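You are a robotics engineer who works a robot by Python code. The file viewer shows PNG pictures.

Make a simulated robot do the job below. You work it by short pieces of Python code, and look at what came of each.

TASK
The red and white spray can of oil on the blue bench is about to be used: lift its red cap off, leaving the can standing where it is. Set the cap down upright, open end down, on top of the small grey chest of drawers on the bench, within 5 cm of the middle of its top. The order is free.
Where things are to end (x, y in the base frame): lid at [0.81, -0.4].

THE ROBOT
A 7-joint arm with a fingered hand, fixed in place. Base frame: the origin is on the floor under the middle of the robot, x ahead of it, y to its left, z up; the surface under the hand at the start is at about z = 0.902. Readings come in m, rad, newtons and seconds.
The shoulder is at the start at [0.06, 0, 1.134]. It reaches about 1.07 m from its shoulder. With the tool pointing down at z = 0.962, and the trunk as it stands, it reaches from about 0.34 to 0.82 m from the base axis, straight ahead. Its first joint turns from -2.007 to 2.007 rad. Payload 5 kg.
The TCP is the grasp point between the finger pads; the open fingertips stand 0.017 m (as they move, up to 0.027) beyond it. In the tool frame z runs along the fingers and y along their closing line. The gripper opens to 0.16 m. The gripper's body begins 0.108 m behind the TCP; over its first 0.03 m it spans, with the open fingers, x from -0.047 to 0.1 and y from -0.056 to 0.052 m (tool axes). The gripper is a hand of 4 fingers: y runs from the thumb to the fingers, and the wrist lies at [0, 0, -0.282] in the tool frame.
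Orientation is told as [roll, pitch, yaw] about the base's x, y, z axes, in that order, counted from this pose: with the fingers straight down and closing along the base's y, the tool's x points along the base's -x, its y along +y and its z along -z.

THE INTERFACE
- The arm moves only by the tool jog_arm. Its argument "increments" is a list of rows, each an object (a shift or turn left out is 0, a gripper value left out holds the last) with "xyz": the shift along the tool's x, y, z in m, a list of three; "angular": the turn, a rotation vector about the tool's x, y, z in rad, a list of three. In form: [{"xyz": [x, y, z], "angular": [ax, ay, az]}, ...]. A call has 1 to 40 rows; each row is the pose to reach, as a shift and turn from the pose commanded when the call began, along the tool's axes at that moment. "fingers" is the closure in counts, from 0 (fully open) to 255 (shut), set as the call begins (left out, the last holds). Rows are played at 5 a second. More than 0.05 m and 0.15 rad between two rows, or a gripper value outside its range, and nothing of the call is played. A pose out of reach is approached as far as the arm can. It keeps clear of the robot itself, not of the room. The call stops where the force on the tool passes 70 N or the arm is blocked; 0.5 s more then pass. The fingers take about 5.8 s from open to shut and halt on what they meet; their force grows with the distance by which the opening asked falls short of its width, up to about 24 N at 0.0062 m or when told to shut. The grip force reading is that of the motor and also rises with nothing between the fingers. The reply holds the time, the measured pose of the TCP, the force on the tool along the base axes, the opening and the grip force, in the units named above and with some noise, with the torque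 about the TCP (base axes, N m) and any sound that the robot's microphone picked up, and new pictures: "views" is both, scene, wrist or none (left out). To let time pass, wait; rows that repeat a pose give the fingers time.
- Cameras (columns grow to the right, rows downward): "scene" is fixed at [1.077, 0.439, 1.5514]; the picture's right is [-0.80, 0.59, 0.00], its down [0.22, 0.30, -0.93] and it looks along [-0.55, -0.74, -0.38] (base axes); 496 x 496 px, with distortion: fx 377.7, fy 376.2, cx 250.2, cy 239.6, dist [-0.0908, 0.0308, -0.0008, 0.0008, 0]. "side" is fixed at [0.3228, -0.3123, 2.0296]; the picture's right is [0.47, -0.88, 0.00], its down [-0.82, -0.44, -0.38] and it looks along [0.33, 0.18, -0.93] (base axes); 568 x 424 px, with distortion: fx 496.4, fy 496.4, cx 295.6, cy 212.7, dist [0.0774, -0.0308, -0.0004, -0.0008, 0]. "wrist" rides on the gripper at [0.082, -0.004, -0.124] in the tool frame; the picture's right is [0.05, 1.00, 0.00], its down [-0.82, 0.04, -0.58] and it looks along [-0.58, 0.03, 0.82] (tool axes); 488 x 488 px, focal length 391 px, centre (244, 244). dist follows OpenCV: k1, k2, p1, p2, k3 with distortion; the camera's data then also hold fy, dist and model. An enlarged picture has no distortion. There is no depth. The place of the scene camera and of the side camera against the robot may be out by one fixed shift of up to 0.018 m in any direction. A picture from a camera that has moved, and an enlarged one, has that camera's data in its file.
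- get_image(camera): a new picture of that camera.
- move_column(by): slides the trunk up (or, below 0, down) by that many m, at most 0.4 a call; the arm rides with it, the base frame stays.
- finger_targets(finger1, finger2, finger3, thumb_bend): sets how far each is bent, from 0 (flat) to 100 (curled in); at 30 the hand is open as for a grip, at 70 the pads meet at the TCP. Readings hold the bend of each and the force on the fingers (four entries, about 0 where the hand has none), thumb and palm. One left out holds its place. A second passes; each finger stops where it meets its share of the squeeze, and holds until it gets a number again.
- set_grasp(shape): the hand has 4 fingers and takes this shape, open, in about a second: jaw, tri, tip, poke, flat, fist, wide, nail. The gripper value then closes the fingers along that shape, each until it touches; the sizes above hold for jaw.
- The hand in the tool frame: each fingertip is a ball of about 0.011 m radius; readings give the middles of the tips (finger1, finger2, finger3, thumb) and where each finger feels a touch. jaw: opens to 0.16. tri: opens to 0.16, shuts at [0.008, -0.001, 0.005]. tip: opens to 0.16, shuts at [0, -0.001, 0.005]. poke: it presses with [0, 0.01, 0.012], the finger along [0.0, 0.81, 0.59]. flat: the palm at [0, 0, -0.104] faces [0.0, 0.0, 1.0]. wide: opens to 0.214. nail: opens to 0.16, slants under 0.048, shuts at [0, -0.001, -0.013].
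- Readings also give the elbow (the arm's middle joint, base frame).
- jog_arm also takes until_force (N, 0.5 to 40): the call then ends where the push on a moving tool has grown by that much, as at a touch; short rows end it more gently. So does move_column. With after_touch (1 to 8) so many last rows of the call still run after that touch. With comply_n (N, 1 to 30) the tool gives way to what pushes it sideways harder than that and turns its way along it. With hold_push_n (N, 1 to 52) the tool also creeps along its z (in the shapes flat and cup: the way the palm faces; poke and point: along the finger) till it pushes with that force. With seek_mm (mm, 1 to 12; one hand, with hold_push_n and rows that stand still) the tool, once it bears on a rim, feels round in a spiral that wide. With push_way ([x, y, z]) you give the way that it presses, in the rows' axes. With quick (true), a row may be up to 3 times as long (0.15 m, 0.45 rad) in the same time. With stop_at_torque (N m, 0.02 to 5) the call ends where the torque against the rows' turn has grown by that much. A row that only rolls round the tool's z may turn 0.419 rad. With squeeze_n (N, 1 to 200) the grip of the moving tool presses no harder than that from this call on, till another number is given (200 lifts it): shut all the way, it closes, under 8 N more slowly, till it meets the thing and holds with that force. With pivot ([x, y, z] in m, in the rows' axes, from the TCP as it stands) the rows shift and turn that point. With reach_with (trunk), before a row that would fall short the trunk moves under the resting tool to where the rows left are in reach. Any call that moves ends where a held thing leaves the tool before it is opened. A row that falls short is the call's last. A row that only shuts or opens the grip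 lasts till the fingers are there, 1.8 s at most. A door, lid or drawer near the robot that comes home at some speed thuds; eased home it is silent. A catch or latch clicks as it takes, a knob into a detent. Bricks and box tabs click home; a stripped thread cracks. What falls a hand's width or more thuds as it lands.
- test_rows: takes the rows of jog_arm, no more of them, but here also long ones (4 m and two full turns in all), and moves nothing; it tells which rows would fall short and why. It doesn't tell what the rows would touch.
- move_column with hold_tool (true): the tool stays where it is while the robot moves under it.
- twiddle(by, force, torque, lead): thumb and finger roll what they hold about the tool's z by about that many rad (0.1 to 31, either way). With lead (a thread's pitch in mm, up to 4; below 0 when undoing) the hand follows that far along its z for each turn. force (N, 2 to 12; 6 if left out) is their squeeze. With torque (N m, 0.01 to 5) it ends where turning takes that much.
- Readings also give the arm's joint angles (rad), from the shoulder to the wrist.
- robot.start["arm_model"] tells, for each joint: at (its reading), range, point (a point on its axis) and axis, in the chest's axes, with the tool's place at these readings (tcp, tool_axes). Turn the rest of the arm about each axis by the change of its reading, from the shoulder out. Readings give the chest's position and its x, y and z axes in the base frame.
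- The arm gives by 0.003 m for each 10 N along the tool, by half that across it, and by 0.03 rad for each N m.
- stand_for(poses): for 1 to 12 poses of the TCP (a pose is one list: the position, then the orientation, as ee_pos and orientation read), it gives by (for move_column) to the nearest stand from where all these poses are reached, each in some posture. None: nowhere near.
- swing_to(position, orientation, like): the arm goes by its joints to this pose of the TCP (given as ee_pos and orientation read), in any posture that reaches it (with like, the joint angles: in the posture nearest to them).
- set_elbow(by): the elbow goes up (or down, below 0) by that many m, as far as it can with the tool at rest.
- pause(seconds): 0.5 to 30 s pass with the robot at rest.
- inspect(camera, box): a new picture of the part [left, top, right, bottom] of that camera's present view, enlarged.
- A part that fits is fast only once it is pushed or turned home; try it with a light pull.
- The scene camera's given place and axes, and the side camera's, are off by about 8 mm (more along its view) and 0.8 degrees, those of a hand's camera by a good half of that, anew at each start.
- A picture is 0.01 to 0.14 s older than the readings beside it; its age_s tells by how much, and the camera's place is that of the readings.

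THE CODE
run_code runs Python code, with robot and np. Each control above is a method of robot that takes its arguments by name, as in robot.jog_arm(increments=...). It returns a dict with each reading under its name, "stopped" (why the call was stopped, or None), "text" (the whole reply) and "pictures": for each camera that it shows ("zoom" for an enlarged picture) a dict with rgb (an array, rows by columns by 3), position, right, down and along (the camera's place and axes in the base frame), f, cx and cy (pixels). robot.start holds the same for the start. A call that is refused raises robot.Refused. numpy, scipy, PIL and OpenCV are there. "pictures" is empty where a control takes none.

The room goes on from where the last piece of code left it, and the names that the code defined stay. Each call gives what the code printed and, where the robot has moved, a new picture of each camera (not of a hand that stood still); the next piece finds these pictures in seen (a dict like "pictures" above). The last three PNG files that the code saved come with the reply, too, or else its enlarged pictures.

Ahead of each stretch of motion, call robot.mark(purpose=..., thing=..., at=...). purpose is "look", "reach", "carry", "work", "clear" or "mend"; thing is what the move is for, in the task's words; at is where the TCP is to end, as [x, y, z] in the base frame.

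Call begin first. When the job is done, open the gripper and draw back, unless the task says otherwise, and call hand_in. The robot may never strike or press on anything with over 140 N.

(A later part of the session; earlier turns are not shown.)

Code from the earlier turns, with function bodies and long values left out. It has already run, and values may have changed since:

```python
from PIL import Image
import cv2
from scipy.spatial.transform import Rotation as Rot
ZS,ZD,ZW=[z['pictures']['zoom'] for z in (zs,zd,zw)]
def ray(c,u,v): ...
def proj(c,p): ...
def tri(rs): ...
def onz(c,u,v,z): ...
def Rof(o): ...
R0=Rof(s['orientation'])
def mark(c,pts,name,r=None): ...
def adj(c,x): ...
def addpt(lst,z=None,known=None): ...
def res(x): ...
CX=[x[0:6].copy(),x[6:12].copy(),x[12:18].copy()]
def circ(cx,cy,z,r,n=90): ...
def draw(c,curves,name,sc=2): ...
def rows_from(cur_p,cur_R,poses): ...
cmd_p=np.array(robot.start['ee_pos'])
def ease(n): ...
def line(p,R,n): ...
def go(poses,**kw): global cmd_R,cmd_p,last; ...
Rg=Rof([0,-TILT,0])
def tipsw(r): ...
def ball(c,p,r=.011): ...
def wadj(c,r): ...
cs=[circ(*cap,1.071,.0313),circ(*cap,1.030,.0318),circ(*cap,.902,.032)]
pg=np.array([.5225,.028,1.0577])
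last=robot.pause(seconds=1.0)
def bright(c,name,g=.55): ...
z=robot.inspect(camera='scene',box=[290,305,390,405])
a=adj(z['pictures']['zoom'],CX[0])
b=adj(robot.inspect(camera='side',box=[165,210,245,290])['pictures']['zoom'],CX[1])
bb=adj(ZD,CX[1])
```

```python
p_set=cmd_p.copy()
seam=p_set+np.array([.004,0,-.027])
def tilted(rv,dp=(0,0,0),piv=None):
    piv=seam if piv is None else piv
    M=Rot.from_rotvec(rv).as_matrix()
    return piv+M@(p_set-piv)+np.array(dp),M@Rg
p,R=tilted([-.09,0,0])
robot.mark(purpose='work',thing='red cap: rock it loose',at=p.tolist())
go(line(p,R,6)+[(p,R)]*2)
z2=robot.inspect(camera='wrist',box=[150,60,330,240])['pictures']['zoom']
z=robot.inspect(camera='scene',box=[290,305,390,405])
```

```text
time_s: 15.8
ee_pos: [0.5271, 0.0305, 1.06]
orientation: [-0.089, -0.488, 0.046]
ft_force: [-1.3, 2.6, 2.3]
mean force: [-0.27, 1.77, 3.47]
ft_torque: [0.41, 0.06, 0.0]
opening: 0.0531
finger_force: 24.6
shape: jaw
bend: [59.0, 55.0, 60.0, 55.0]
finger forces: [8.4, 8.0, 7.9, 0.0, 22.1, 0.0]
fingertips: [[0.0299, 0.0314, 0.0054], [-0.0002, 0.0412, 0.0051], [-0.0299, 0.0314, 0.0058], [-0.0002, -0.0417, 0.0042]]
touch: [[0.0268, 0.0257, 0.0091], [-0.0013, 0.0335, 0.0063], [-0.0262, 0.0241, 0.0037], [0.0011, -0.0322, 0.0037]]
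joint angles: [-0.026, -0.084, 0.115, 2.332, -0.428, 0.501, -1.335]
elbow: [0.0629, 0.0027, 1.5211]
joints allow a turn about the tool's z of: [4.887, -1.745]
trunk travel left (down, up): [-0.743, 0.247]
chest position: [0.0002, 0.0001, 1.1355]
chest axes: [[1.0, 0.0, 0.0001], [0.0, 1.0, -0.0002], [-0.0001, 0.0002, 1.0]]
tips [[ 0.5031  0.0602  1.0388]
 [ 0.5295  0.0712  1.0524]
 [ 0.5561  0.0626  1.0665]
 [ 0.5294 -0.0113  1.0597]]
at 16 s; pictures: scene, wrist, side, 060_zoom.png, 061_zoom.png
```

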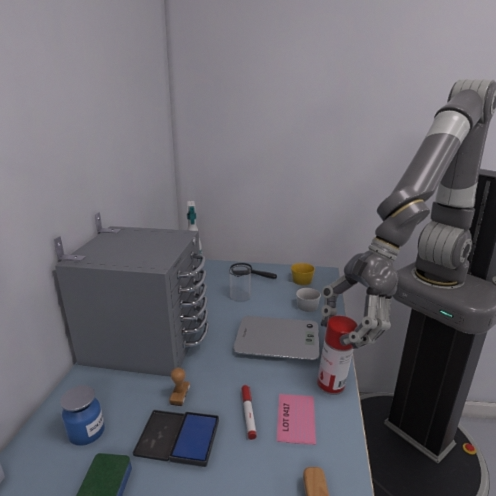

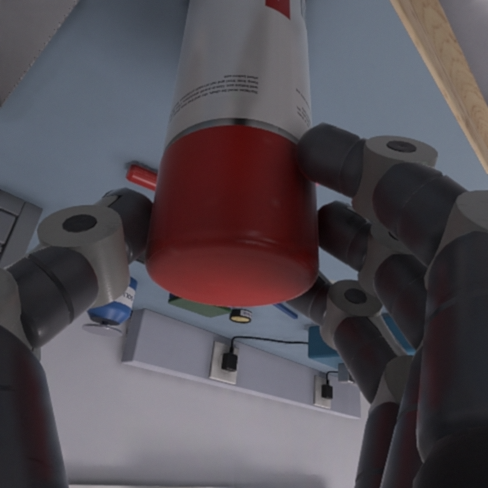

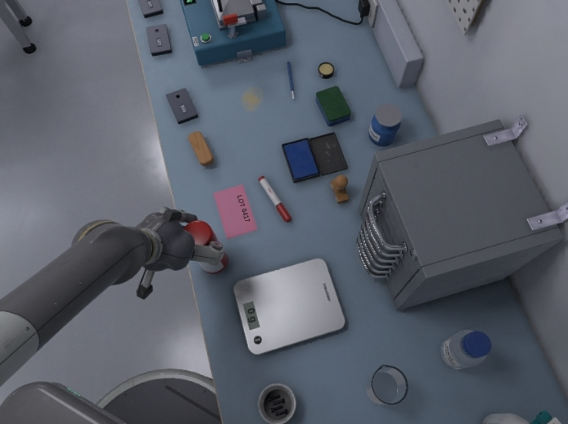

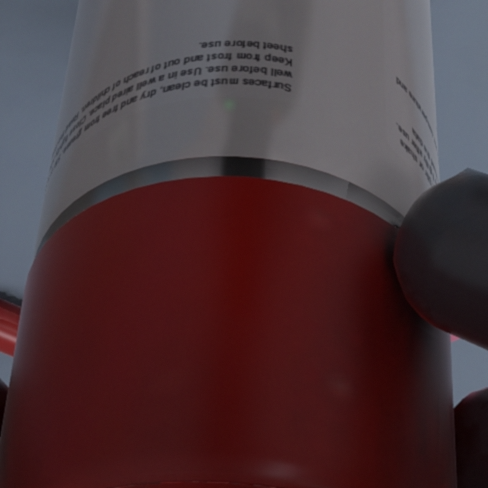

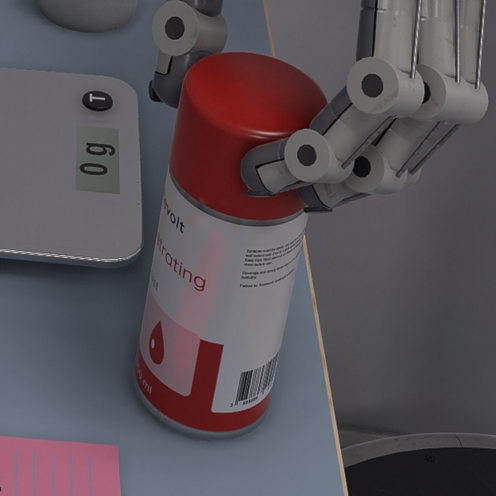

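```python
robot.mark(purpose='work',thing='red cap: rock it loose and pull lightly',at=(p_set+[0,0,.006]).tolist())
ps=[tilted([a,0,0],(0,0,dz)) for a,dz in [(-.075,0),(-.04,0),(0,0),(.04,0),(.07,.001),(.07,.002),(.04,.004),(.01,.0055),(0,.006),(0,.006),(0,.006)]]
go(ps)
z2=robot.inspect(camera='wrist',box=[150,60,330,240])['pictures']['zoom']
z=robot.inspect(camera='scene',box=[290,305,390,405])
```

```text
time_s: 18.1
ee_pos: [0.5264, 0.0267, 1.0626]
orientation: [0.007, -0.487, 0.002]
ft_force: [-0.2, 0.2, -3.2]
mean force: [-0.11, 0.23, -2.74]
ft_torque: [-0.01, 0.0, 0.01]
opening: 0.0526
finger_force: 24.8
shape: jaw
bend: [59.0, 54.0, 60.0, 55.0]
finger forces: [7.1, 8.0, 7.3, 0.0, 22.3, 0.1]
fingertips: [[0.0299, 0.0314, 0.0054], [-0.0002, 0.0412, 0.0051], [-0.0303, 0.0316, 0.0073], [-0.0006, -0.0406, 0.0041]]
touch: [[0.0254, 0.0265, 0.0095], [-0.0005, 0.0334, 0.0069], [-0.0262, 0.0254, 0.0037], [0.0018, -0.0315, 0.0032]]
joint angles: [-0.045, -0.096, 0.026, 2.332, -0.183, 0.485, -1.574]
elbow: [0.0597, 0.0009, 1.5215]
joints allow a turn about the tool's z of: [5.236, -1.571]
trunk travel left (down, up): [-0.743, 0.247]
chest position: [0.0004, -0.0001, 1.1355]
chest axes: [[1.0, 0.0, -0.0001], [0.0, 1.0, 0.0], [0.0001, 0.0, 1.0]]
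tips [[ 0.5023  0.0581  1.044 ]
 [ 0.5287  0.0679  1.0584]
 [ 0.5564  0.0584  1.0705]
 [ 0.5291 -0.0139  1.059 ]]
at 18 s; pictures: scene, wrist, side, 064_zoom.png, 065_zoom.png
```

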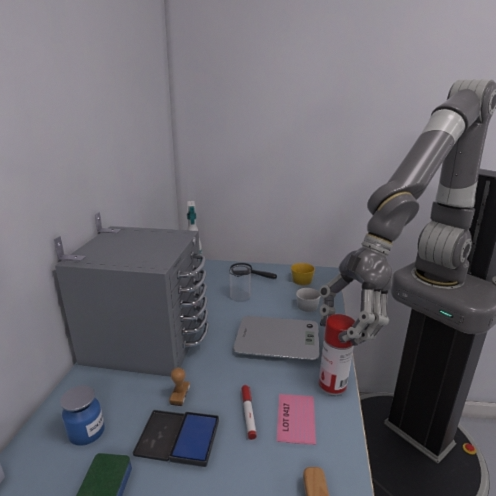

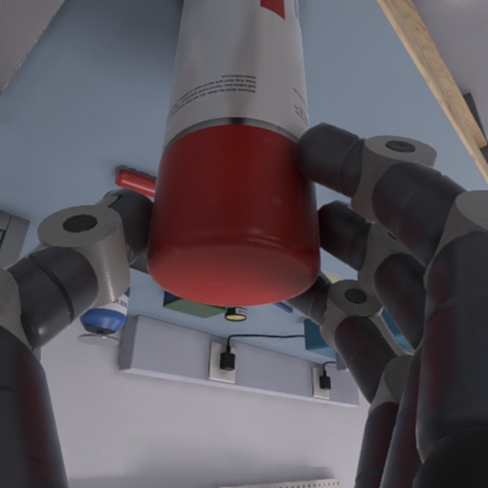

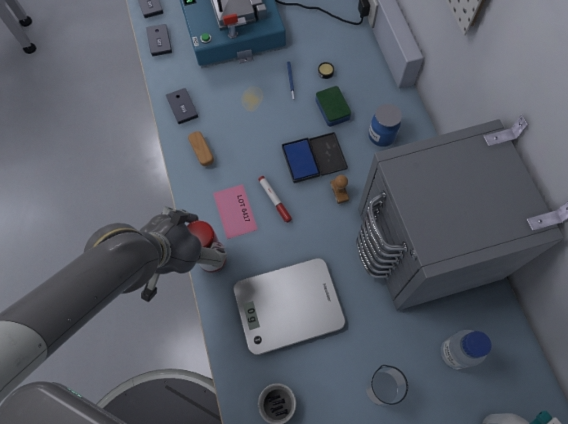

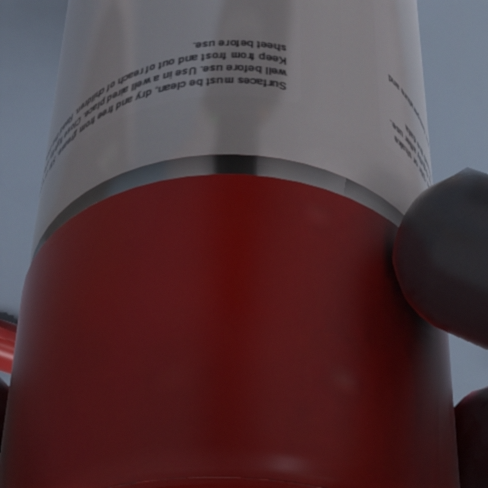

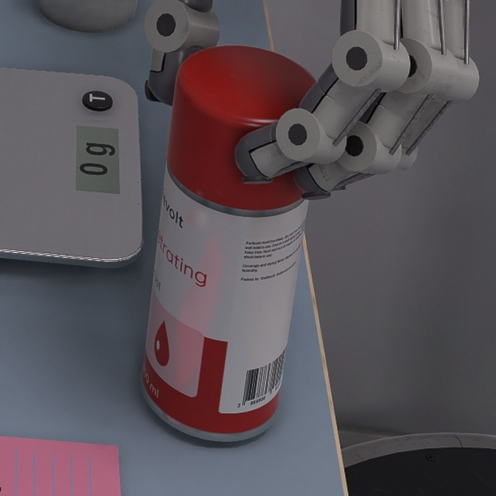

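```python
import os
print(sorted(os.listdir('.')))
ims=[np.array(Image.open(f).convert('RGB')) for f in ('047_zoom.png','060_zoom.png','064_zoom.png')]
rows=[]
for im in ims:
    im=(255*(im/255.)**.55).astype(np.uint8)
    rows.append(cv2.resize(im[130:290,10:460],None,fx=2.2,fy=2.2,interpolation=cv2.INTER_CUBIC))
Image.fromarray(np.vstack(rows)).save('cmp.png')
for im in ims:
    f=im.astype(float);out=[]
    for u in (60,100,160,230,300,350,385):
        col=f[140:260,u-2:u+3].mean(1);red=col[:,0]-col[:,1]
        i=np.argmax(red>red.max()*.5); e=i-1+(red.max()*.5-red[i-1])/(red[i]-red[i-1])
        gq=np.abs(np.diff(col[:i-6,1]));j=np.argmax(gq);ww=gq[j-1:j+2];t=(ww*np.arange(j-1,j+2)).sum()/ww.sum()+.5
        out.append(round(e-t,1))
    print(out)
```

```text
['.link', '.mark', '.new', '.shown', 'a.png', 'b.png', 'c.png', 'f0.png', 'f1.png', 'f2.png', 'h1.png', 'h2.png', 'now.json', 'pics', 'printed.txt', 'w.png']
Traceback (most recent call last):
  File "code21", line 4, in <module>
    ims=[np.array(Image.open(f).convert('RGB')) for f in ('047_zoom.png','060_zoom.png','064_zoom.png')]
                  ~~~~~~~~~~^^^
FileNotFoundError: [Errno 2] No such file or directory: '047_zoom.png'
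at 18 s; pictures: none, as the robot has not moved
```

```python
ims=[np.array(Image.open('pics/'+f).convert('RGB')) for f in ('047_zoom.png','060_zoom.png','064_zoom.png')]
rows=[]
for im in ims:
    im=(255*(im/255.)**.55).astype(np.uint8)
    rows.append(cv2.resize(im[130:290,10:460],None,fx=2.2,fy=2.2,interpolation=cv2.INTER_CUBIC))
Image.fromarray(np.vstack(rows)).save('cmp.png')
for im in ims:
    f=im.astype(float);out=[]
    for u in (60,100,160,230,300,350,385):
        col=f[140:260,u-2:u+3].mean(1);red=col[:,0]-col[:,1]
        i=np.argmax(red>red.max()*.5); e=i-1+(red.max()*.5-red[i-1])/(red[i]-red[i-1])
        gq=np.abs(np.diff(col[:i-6,1]));j=np.argmax(gq[1:-1])+1;ww=gq[j-1:j+2];t=(ww*np.arange(j-1,j+2)).sum()/ww.sum()+.5
        out.append(round(float(e-t),1))
    print(out)
```

```text
[13.8, 17.7, 19.5, 19.5, 20.0, 18.9, 17.6]
[14.5, 18.0, 19.7, 19.8, 20.3, 19.7, 18.8]
[13.9, 18.0, 19.6, 19.6, 19.9, 18.9, 17.7]
at 18 s; pictures: cmp.png
```

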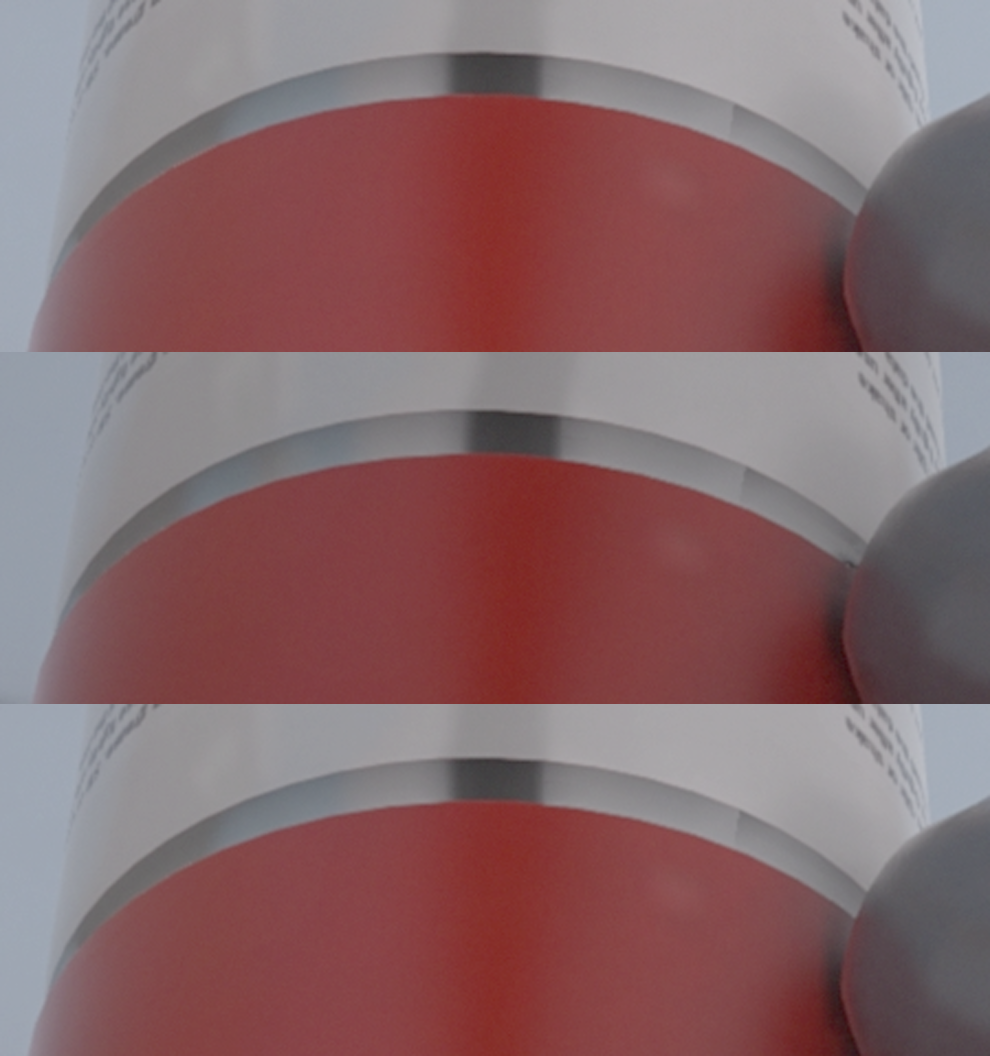

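```python
robot.mark(purpose='mend',thing='spray can: stand it down and grip anew, one finger on its body',at=[.537,.0275,1.046])
go(line(p_set+[0,0,.001],Rg,3))
T2=np.radians(34);Rh=Rof([0,-T2,0])
ph=np.array([.5368,.0285,1.0460])
go([(cmd_p,Rg)]*3+line(ph,Rh,6),fingers=122)
def fitcan(c,init):
    # fit the cap's lower edge and sides from the red mask
    im=c['rgb'].astype(float);m=((im[...,0]>1.7*im[...,1])&(im[...,0]>1.7*im[...,2])&(im[...,0]>25)).astype(np.uint8)
    n,l,st,_=cv2.connectedComponentsWithStats(cv2.morphologyEx(m,cv2.MORPH_OPEN,np.ones((5,5),np.uint8)))
    return l==1+np.argmax(st[1:,4])
w=wadj(robot.get_image(camera='wrist')['pictures']['wrist'],last);T=tipsw(last)
cap=np.array([.5305,.027])
cs=[circ(*cap,1.072,.0313),circ(*cap,1.0305,.0318),circ(*cap,.902,.032)]
draw(w,cs+[ball(w,p) for p in T],'w.png')
a=adj(robot.inspect(camera='scene',box=[290,300,395,405])['pictures']['zoom'],CX[0])
draw(a,cs+[ball(a,p) for p in T],'a.png')
```

```text
time_s: 18.9
ee_pos: [0.5276, 0.0267, 1.0592]
orientation: [0.007, -0.488, -0.001]
ft_force: [-0.1, -0.6, -1.5]
ft_torque: [-0.01, 0.0, -0.02]
opening: 0.0528
finger_force: 24.4
shape: jaw
bend: [59.0, 54.0, 60.0, 55.0]
finger forces: [6.9, 7.7, 8.7, 0.0, 22.9, 0.0]
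fingertips: [[0.0299, 0.0314, 0.0054], [-0.0002, 0.0412, 0.0051], [-0.0294, 0.0315, 0.0056], [-0.0006, -0.0406, 0.0041]]
touch: [[0.0252, 0.026, 0.0087], [-0.0007, 0.0342, 0.007], [-0.0258, 0.0252, 0.0039], [0.0004, -0.032, 0.003]]
joint angles: [-0.045, -0.089, 0.026, 2.337, -0.18, 0.469, -1.571]
elbow: [0.0644, 0.0006, 1.523]
joints allow a turn about the tool's z of: [4.712, -1.571]
trunk travel left (down, up): [-0.743, 0.247]
chest position: [0.0006, 0.0, 1.1356]
chest axes: [[1.0, 0.0, -0.0002], [0.0, 1.0, -0.0001], [0.0002, 0.0001, 1.0]]
tips [[ 0.5037  0.0582  1.0406]
 [ 0.5301  0.0679  1.055 ]
 [ 0.5561  0.0582  1.0682]
 [ 0.5301 -0.0139  1.0556]]
time_s: 21.9
ee_pos: [0.5385, 0.029, 1.0482]
orientation: [0.003, -0.592, -0.002]
ft_force: [-0.3, -0.7, -0.3]
ft_torque: [0.0, 0.02, 0.02]
opening: 0.0834
finger_force: 0.2
shape: jaw
bend: [49.0, 49.0, 49.0, 49.0]
finger forces: [0.0, 0.1, 0.0, 0.0, 0.0, 0.1]
fingertips: [[0.0297, 0.0515, 0.0049], [0.0003, 0.0532, 0.006], [-0.03, 0.0531, 0.0063], [-0.0002, -0.0546, 0.0046]]
joint angles: [-0.021, -0.077, 0.061, 2.407, -0.237, 0.258, -1.396]
elbow: [0.0705, 0.0023, 1.5243]
joints allow a turn about the tool's z of: [5.411, -1.745]
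trunk travel left (down, up): [-0.743, 0.247]
chest position: [0.0002, -0.0001, 1.1355]
chest axes: [[1.0, 0.0, 0.0001], [0.0, 1.0, 0.0], [-0.0001, 0.0, 1.0]]
tips [[ 0.5166  0.0806  1.0277]
 [ 0.5416  0.0822  1.0432]
 [ 0.5669  0.0821  1.0598]
 [ 0.5412 -0.0256  1.0444]]
at 22 s; pictures: scene, wrist, side, w.png, a.png
```

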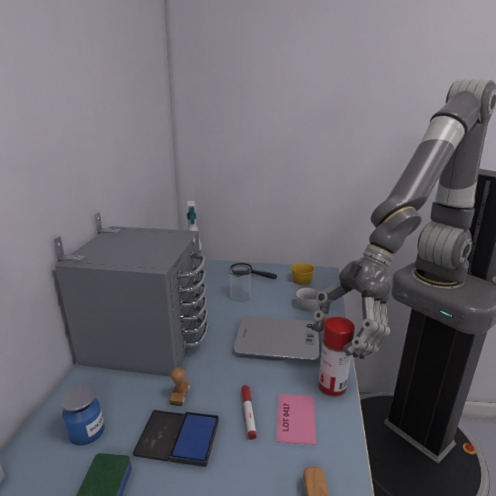

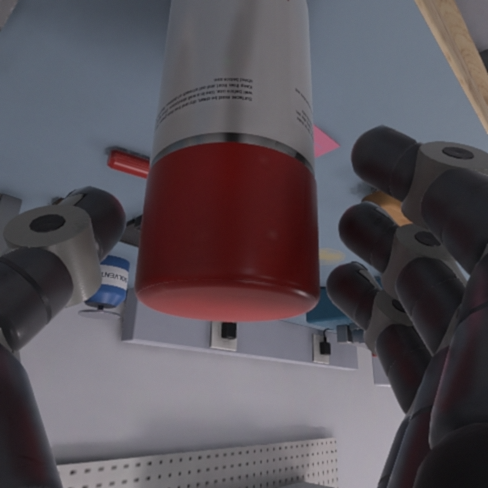

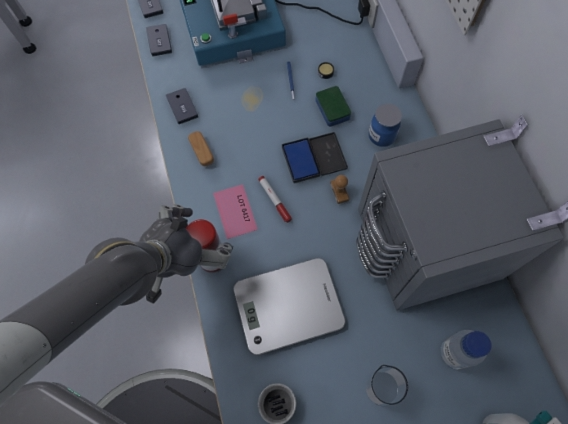

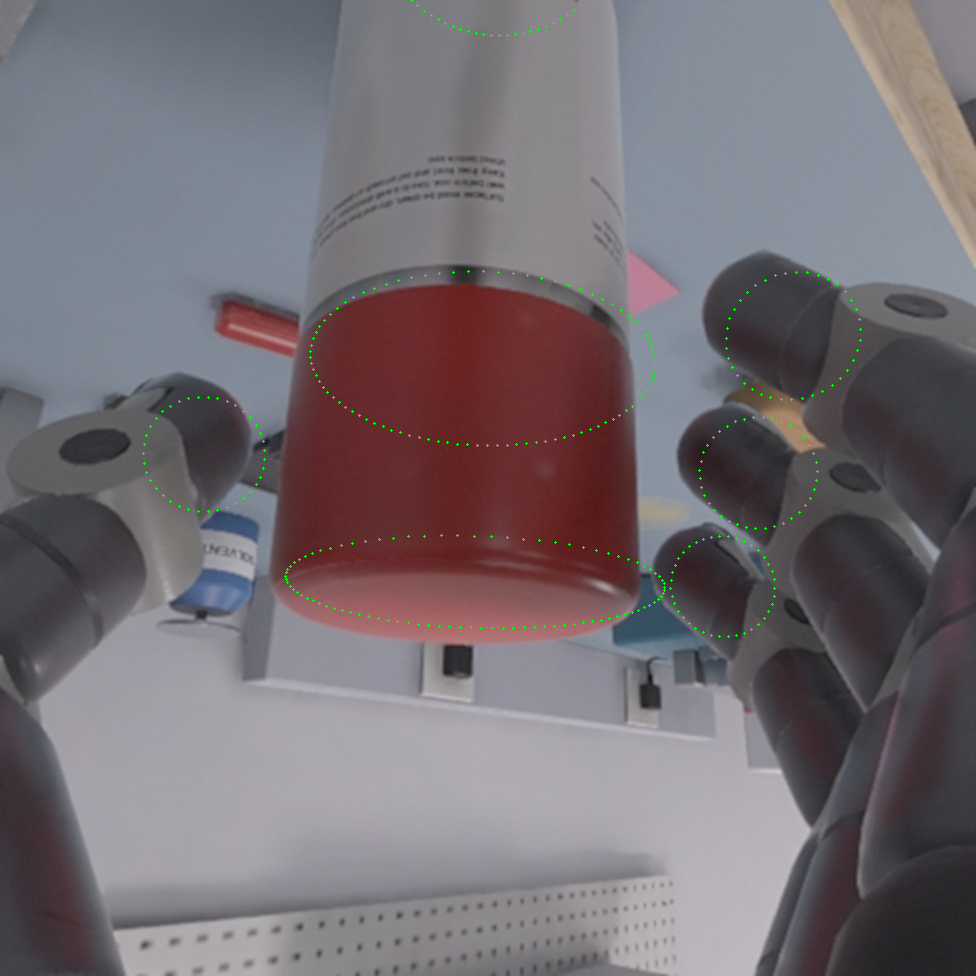

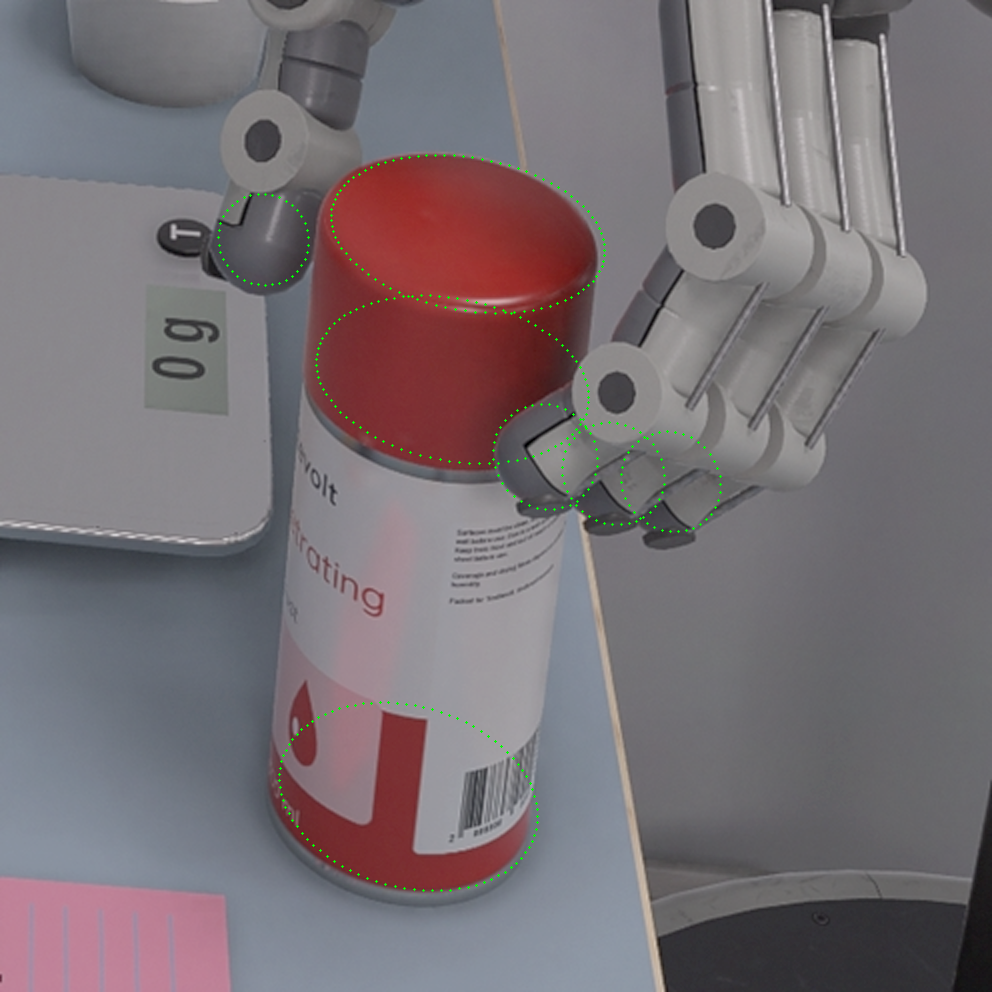

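```python
w0=robot.start['pictures']['wrist']
camT=R0.T@(w0['position']-np.array(robot.start['ee_pos']))
camR=R0.T@np.stack([w0['right'],w0['down'],w0['along']],1)
def tcp_from(c):
    R=np.stack([c['right'],c['down'],c['along']],1)@camR.T
    return c['position']-R@camT,Rot.from_matrix(R@np.diag([-1.,1,-1])).as_euler('xyz')
for i in range(3):
    g=robot.get_image(camera='wrist');print([v.round(4) for v in tcp_from(g['pictures']['wrist'])])
print(g.keys())
cap=np.array([.534,.0265])
cs=[circ(*cap,1.072,.0313),circ(*cap,1.0305,.0318),circ(*cap,.902,.032)]
draw(wadj(g['pictures']['wrist'],last),cs,'w.png');draw(a,cs,'a.png')
b=adj(robot.inspect(camera='side',box=[165,205,245,285])['pictures']['zoom'],CX[1]);draw(b,cs,'b.png')
```

```text
[array([0.5372, 0.0276, 1.0457]), array([ 0.0036, -0.5914,  0.0006])]
[array([0.5372, 0.0276, 1.0457]), array([ 0.0036, -0.5914,  0.0006])]
[array([0.5372, 0.0276, 1.0457]), array([ 0.0036, -0.5914,  0.0006])]
dict_keys(['stopped', 'text', 'taken', 'pictures'])
at 22 s; pictures: w.png, a.png, b.png
```

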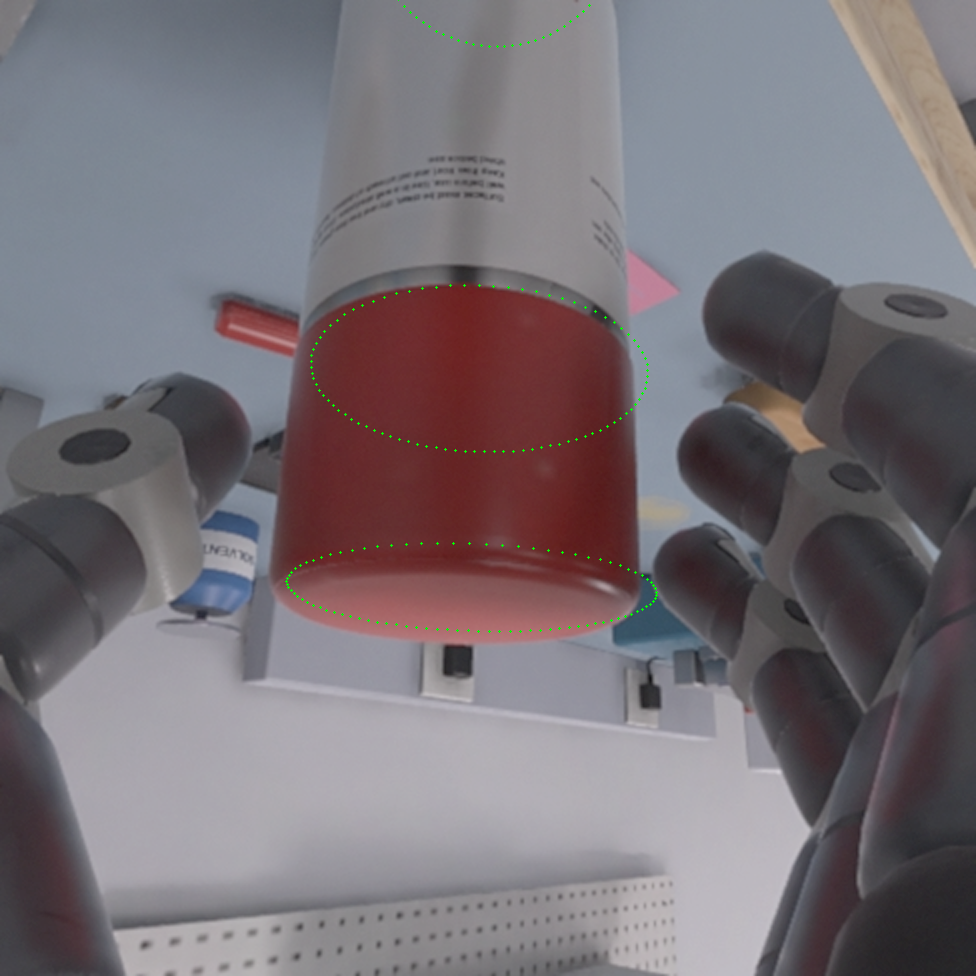

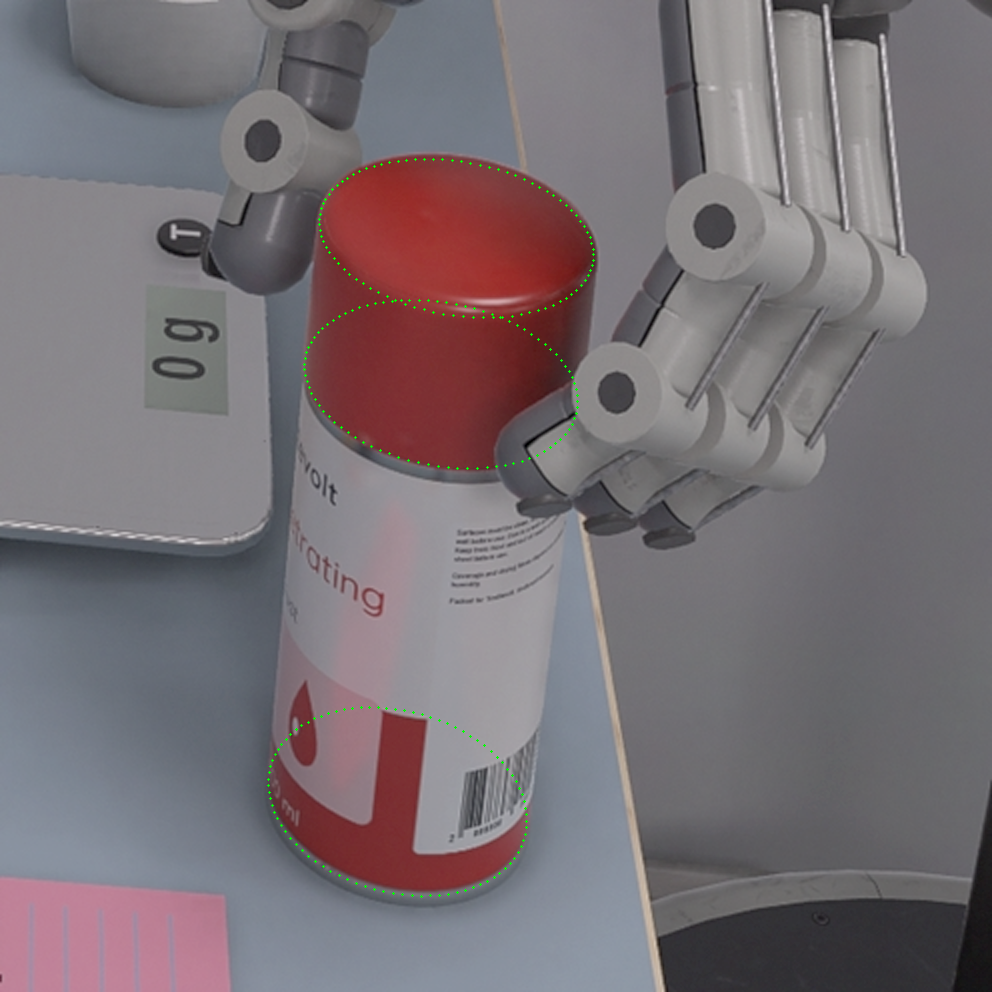

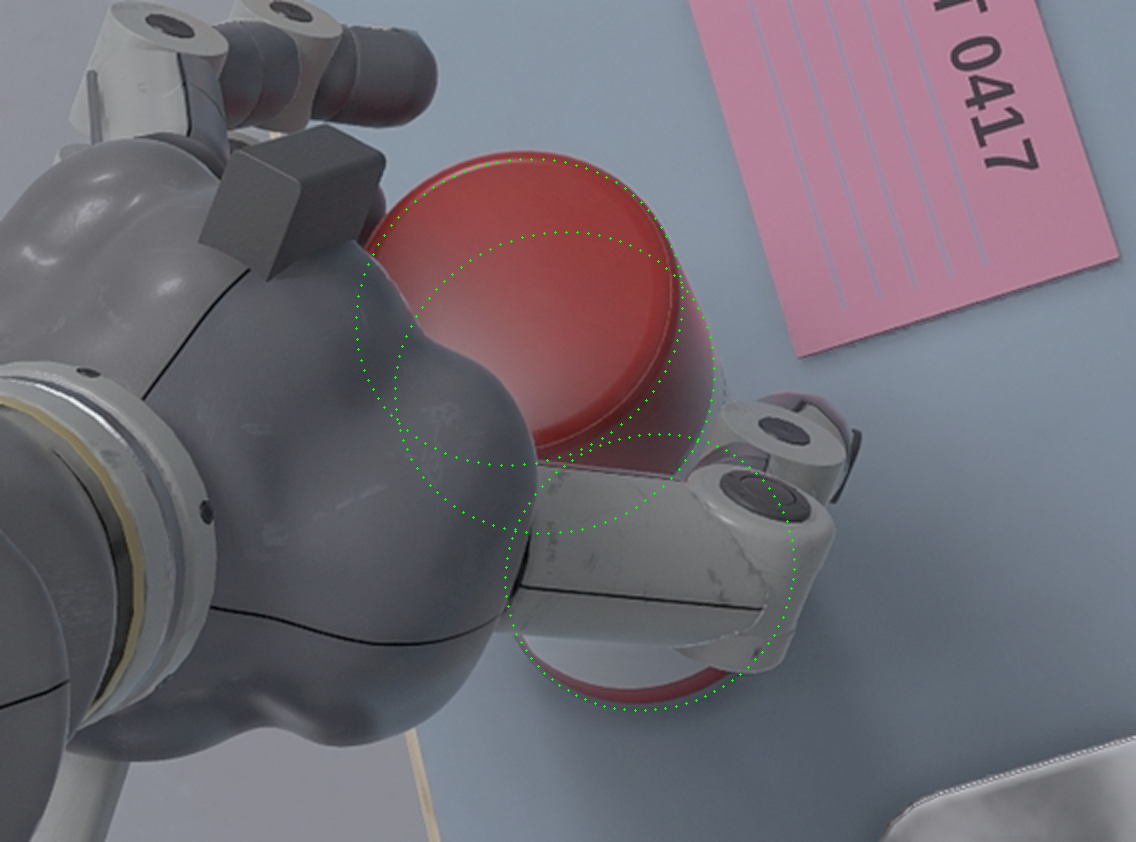

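```python
ph=np.array([.5408,.0275,1.045])
robot.mark(purpose='reach',thing='spray can body, with one finger against the thumb',at=[.541,.0267,1.045])
go(line(ph,Rh,2))
def show(r):
    global last
    last=r;print(r['text'])
    R=Rof(r['orientation']);p=np.array(r['ee_pos'])
    print('tips',tipsw(r).round(4).tolist())
    if 'touch' in r: print('touch',[None if t is None or isinstance(t,str) else (p+R@np.array(t)).round(4).tolist() for t in r['touch']])
show(robot.finger_targets(finger1=62,thumb_bend=62))
```

```text
time_s: 22.5
ee_pos: [0.5419, 0.0263, 1.0451]
orientation: [0.003, -0.592, -0.002]
ft_force: [0.0, -0.5, -0.5]
ft_torque: [0.0, -0.01, 0.03]
opening: 0.0834
finger_force: 0.2
shape: jaw
bend: [49.0, 49.0, 49.0, 49.0]
finger forces: [0.0, 0.1, 0.0, 0.0, 0.0, 0.0]
fingertips: [[0.0297, 0.0515, 0.0049], [0.0003, 0.0532, 0.006], [-0.03, 0.0531, 0.0063], [-0.0002, -0.0546, 0.0046]]
joint angles: [-0.021, -0.065, 0.058, 2.4, -0.232, 0.255, -1.403]
elbow: [0.0753, 0.0018, 1.5217]
joints allow a turn about the tool's z of: [5.411, -1.745]
trunk travel left (down, up): [-0.743, 0.247]
chest position: [0.0004, -0.0001, 1.1355]
chest axes: [[1.0, 0.0, -0.0001], [0.0, 1.0, 0.0], [0.0001, 0.0, 1.0]]
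tips [[ 0.52    0.0779  1.0246]
 [ 0.545   0.0795  1.0401]
 [ 0.5703  0.0794  1.0567]
 [ 0.5446 -0.0283  1.0413]]
time_s: 23.8
ee_pos: [0.5406, 0.0278, 1.0482]
orientation: [0.003, -0.592, -0.001]
ft_force: [0.2, -1.2, 4.2]
mean force: [-0.2, -1.06, 2.52]
ft_torque: [0.09, 0.08, 0.03]
opening: 0.0682
finger_force: 15.3
shape: fingers
bend: [50.0, 48.0, 49.0, 63.0]
finger forces: [13.1, 1.9, 0.1, 0.0, 16.2, 0.0]
fingertips: [[0.0304, 0.0518, 0.0082], [0.0002, 0.0552, 0.0054], [-0.03, 0.0531, 0.0063], [0.0001, -0.0272, 0.0041]]
touch: [[0.0282, 0.0435, 0.0096], [0.0019, 0.0451, 0.0042], -, [0.0021, -0.0171, 0.004]]
joint angles: [-0.023, -0.07, 0.054, 2.398, -0.227, 0.26, -1.414]
elbow: [0.0779, 0.0055, 1.5232]
trunk travel left (down, up): [-0.743, 0.247]
chest position: [-0.0, -0.0002, 1.1356]
chest axes: [[1.0, -0.0001, 0.0003], [0.0001, 1.0, 0.0001], [-0.0003, -0.0001, 1.0]]
tips [[0.5199, 0.0796, 1.0246], [0.5434, 0.083, 1.0437], [0.569, 0.0809, 1.0598], [0.5428, 0.0006, 1.0447]]
touch [[0.5225, 0.0713, 1.0246], [0.5413, 0.0729, 1.0438], None, [0.5411, 0.0107, 1.0437]]
at 24 s; pictures: scene, wrist, side
```

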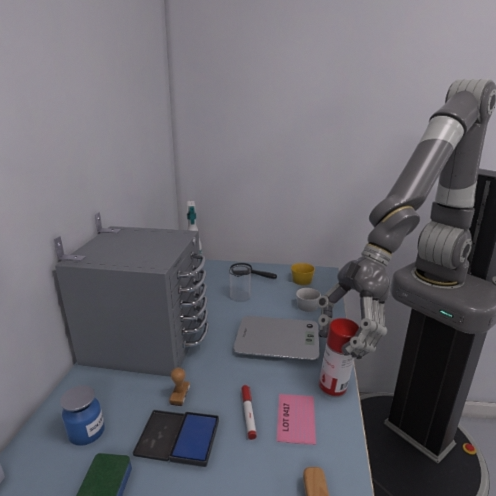

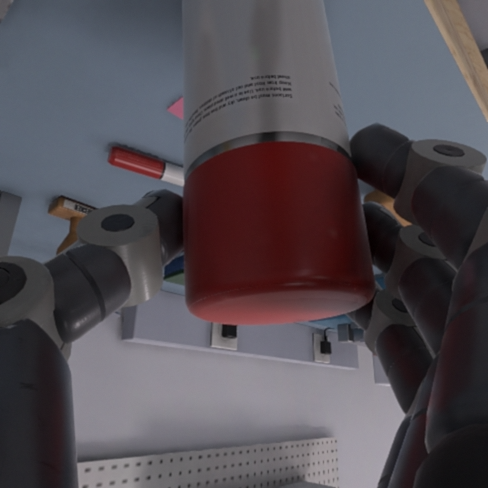

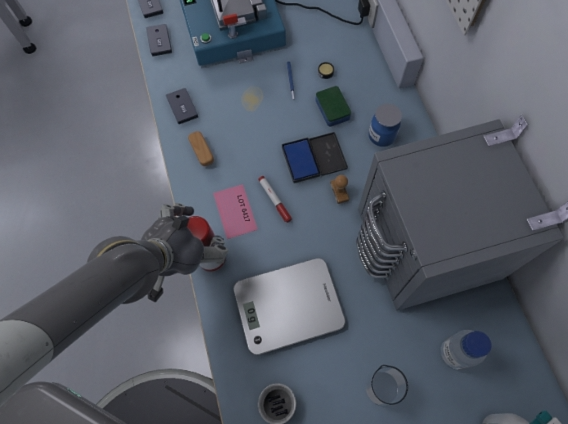

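```python
ph2=np.array([.5408,.0135,1.0385])
robot.mark(purpose='work',thing='spray can: stand it upright and hold it down',at=[.541,.014,1.043])
ps=[(ph+np.array([0,dy,dz]),Rh) for dy,dz in [(0,-.001),(-.002,-.003),(-.005,-.004),(-.008,-.005),(-.011,-.006),(-.013,-.0065),(-.014,-.0065),(-.014,-.0065),(-.014,-.0065)]]
go(ps)
z2=robot.inspect(camera='wrist',box=[170,70,400,300])['pictures']['zoom']
z=robot.inspect(camera='scene',box=[290,305,390,405])
```

```text
time_s: 25.9
ee_pos: [0.5408, 0.0195, 1.0417]
orientation: [0.021, -0.588, -0.008]
ft_force: [-0.7, 0.3, 0.9]
ft_torque: [0.29, 0.12, 0.03]
opening: 0.069
finger_force: 11.7
shape: fingers
bend: [50.0, 48.0, 49.0, 61.0]
finger forces: [11.2, 1.3, 0.1, 0.1, 11.0, 0.0]
fingertips: [[0.0304, 0.0518, 0.0082], [-0.0002, 0.0535, 0.0051], [-0.03, 0.0531, 0.0063], [0.0002, -0.0274, 0.0036]]
touch: [[0.0284, 0.0445, 0.0097], [0.002, 0.0467, 0.0038], -, [0.0007, -0.0171, 0.0033]]
joint angles: [-0.044, -0.063, 0.005, 2.403, -0.117, 0.246, -1.529]
elbow: [0.0745, -0.0008, 1.5258]
joints allow a turn about the tool's z of: [5.585, -1.571]
trunk travel left (down, up): [-0.743, 0.247]
chest position: [0.0002, 0.0001, 1.1354]
chest axes: [[1.0, 0.0, 0.0001], [0.0, 1.0, -0.0002], [-0.0001, 0.0002, 1.0]]
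stopped in row 5: the held thing left the tool; the commanded pose is now the measured one
tips [[ 0.5199  0.0716  1.0189]
 [ 0.5436  0.0731  1.0385]
 [ 0.5691  0.0725  1.054 ]
 [ 0.5427 -0.0078  1.0381]]
at 26 s; pictures: scene, wrist, side, 080_zoom.png, 081_zoom.png
```

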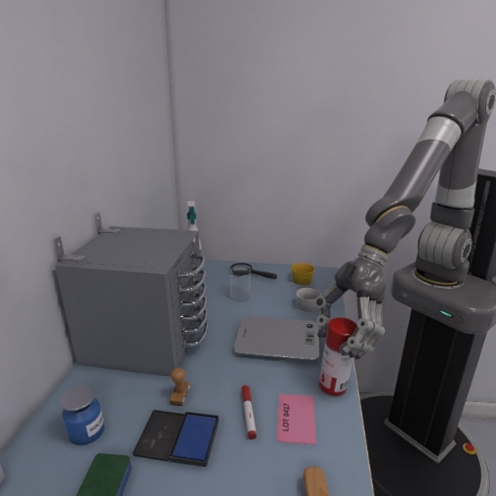

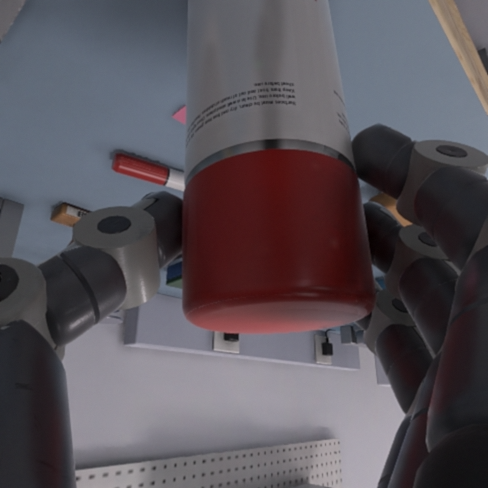

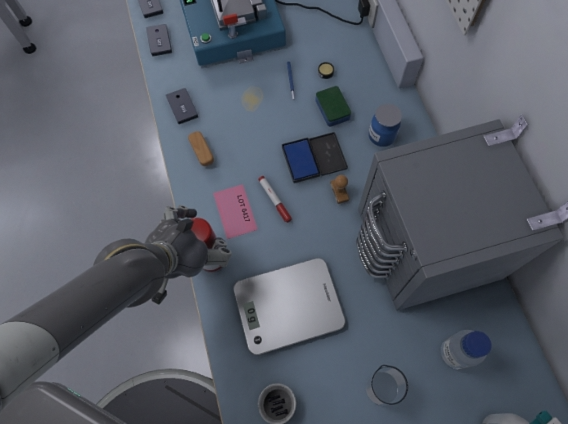

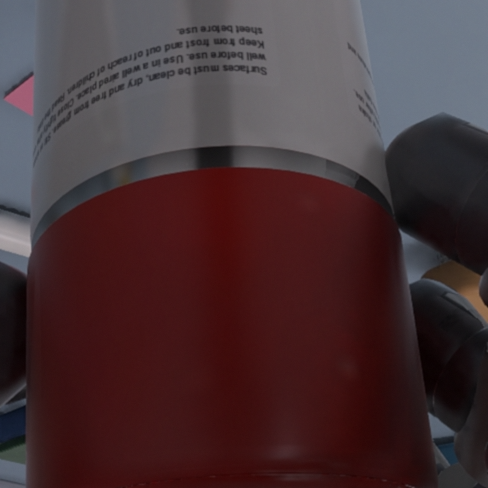

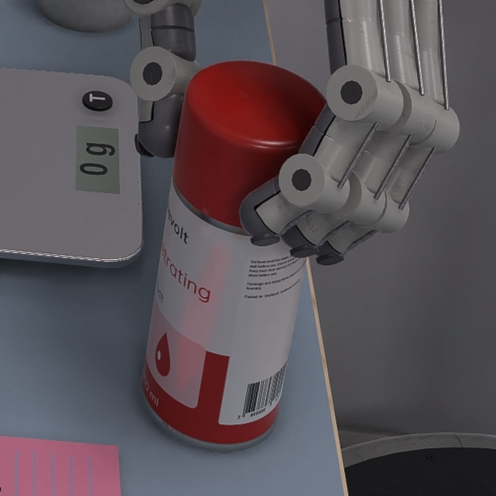

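```python
bright(robot.inspect(camera='wrist',box=[175,100,395,250])['pictures']['zoom'],'a.png')
bright(robot.inspect(camera='scene',box=[308,312,378,382])['pictures']['zoom'],'b.png')
g=robot.get_image(camera='wrist');print([v.round(4) for v in tcp_from(g['pictures']['wrist'])])
a=adj(z['pictures']['zoom'],CX[0]);draw(a,cs,'c.png')
```

```text
[array([0.5413, 0.0202, 1.0417]), array([ 0.0213, -0.5888, -0.0109])]
at 26 s; pictures: a.png, b.png, c.png
```

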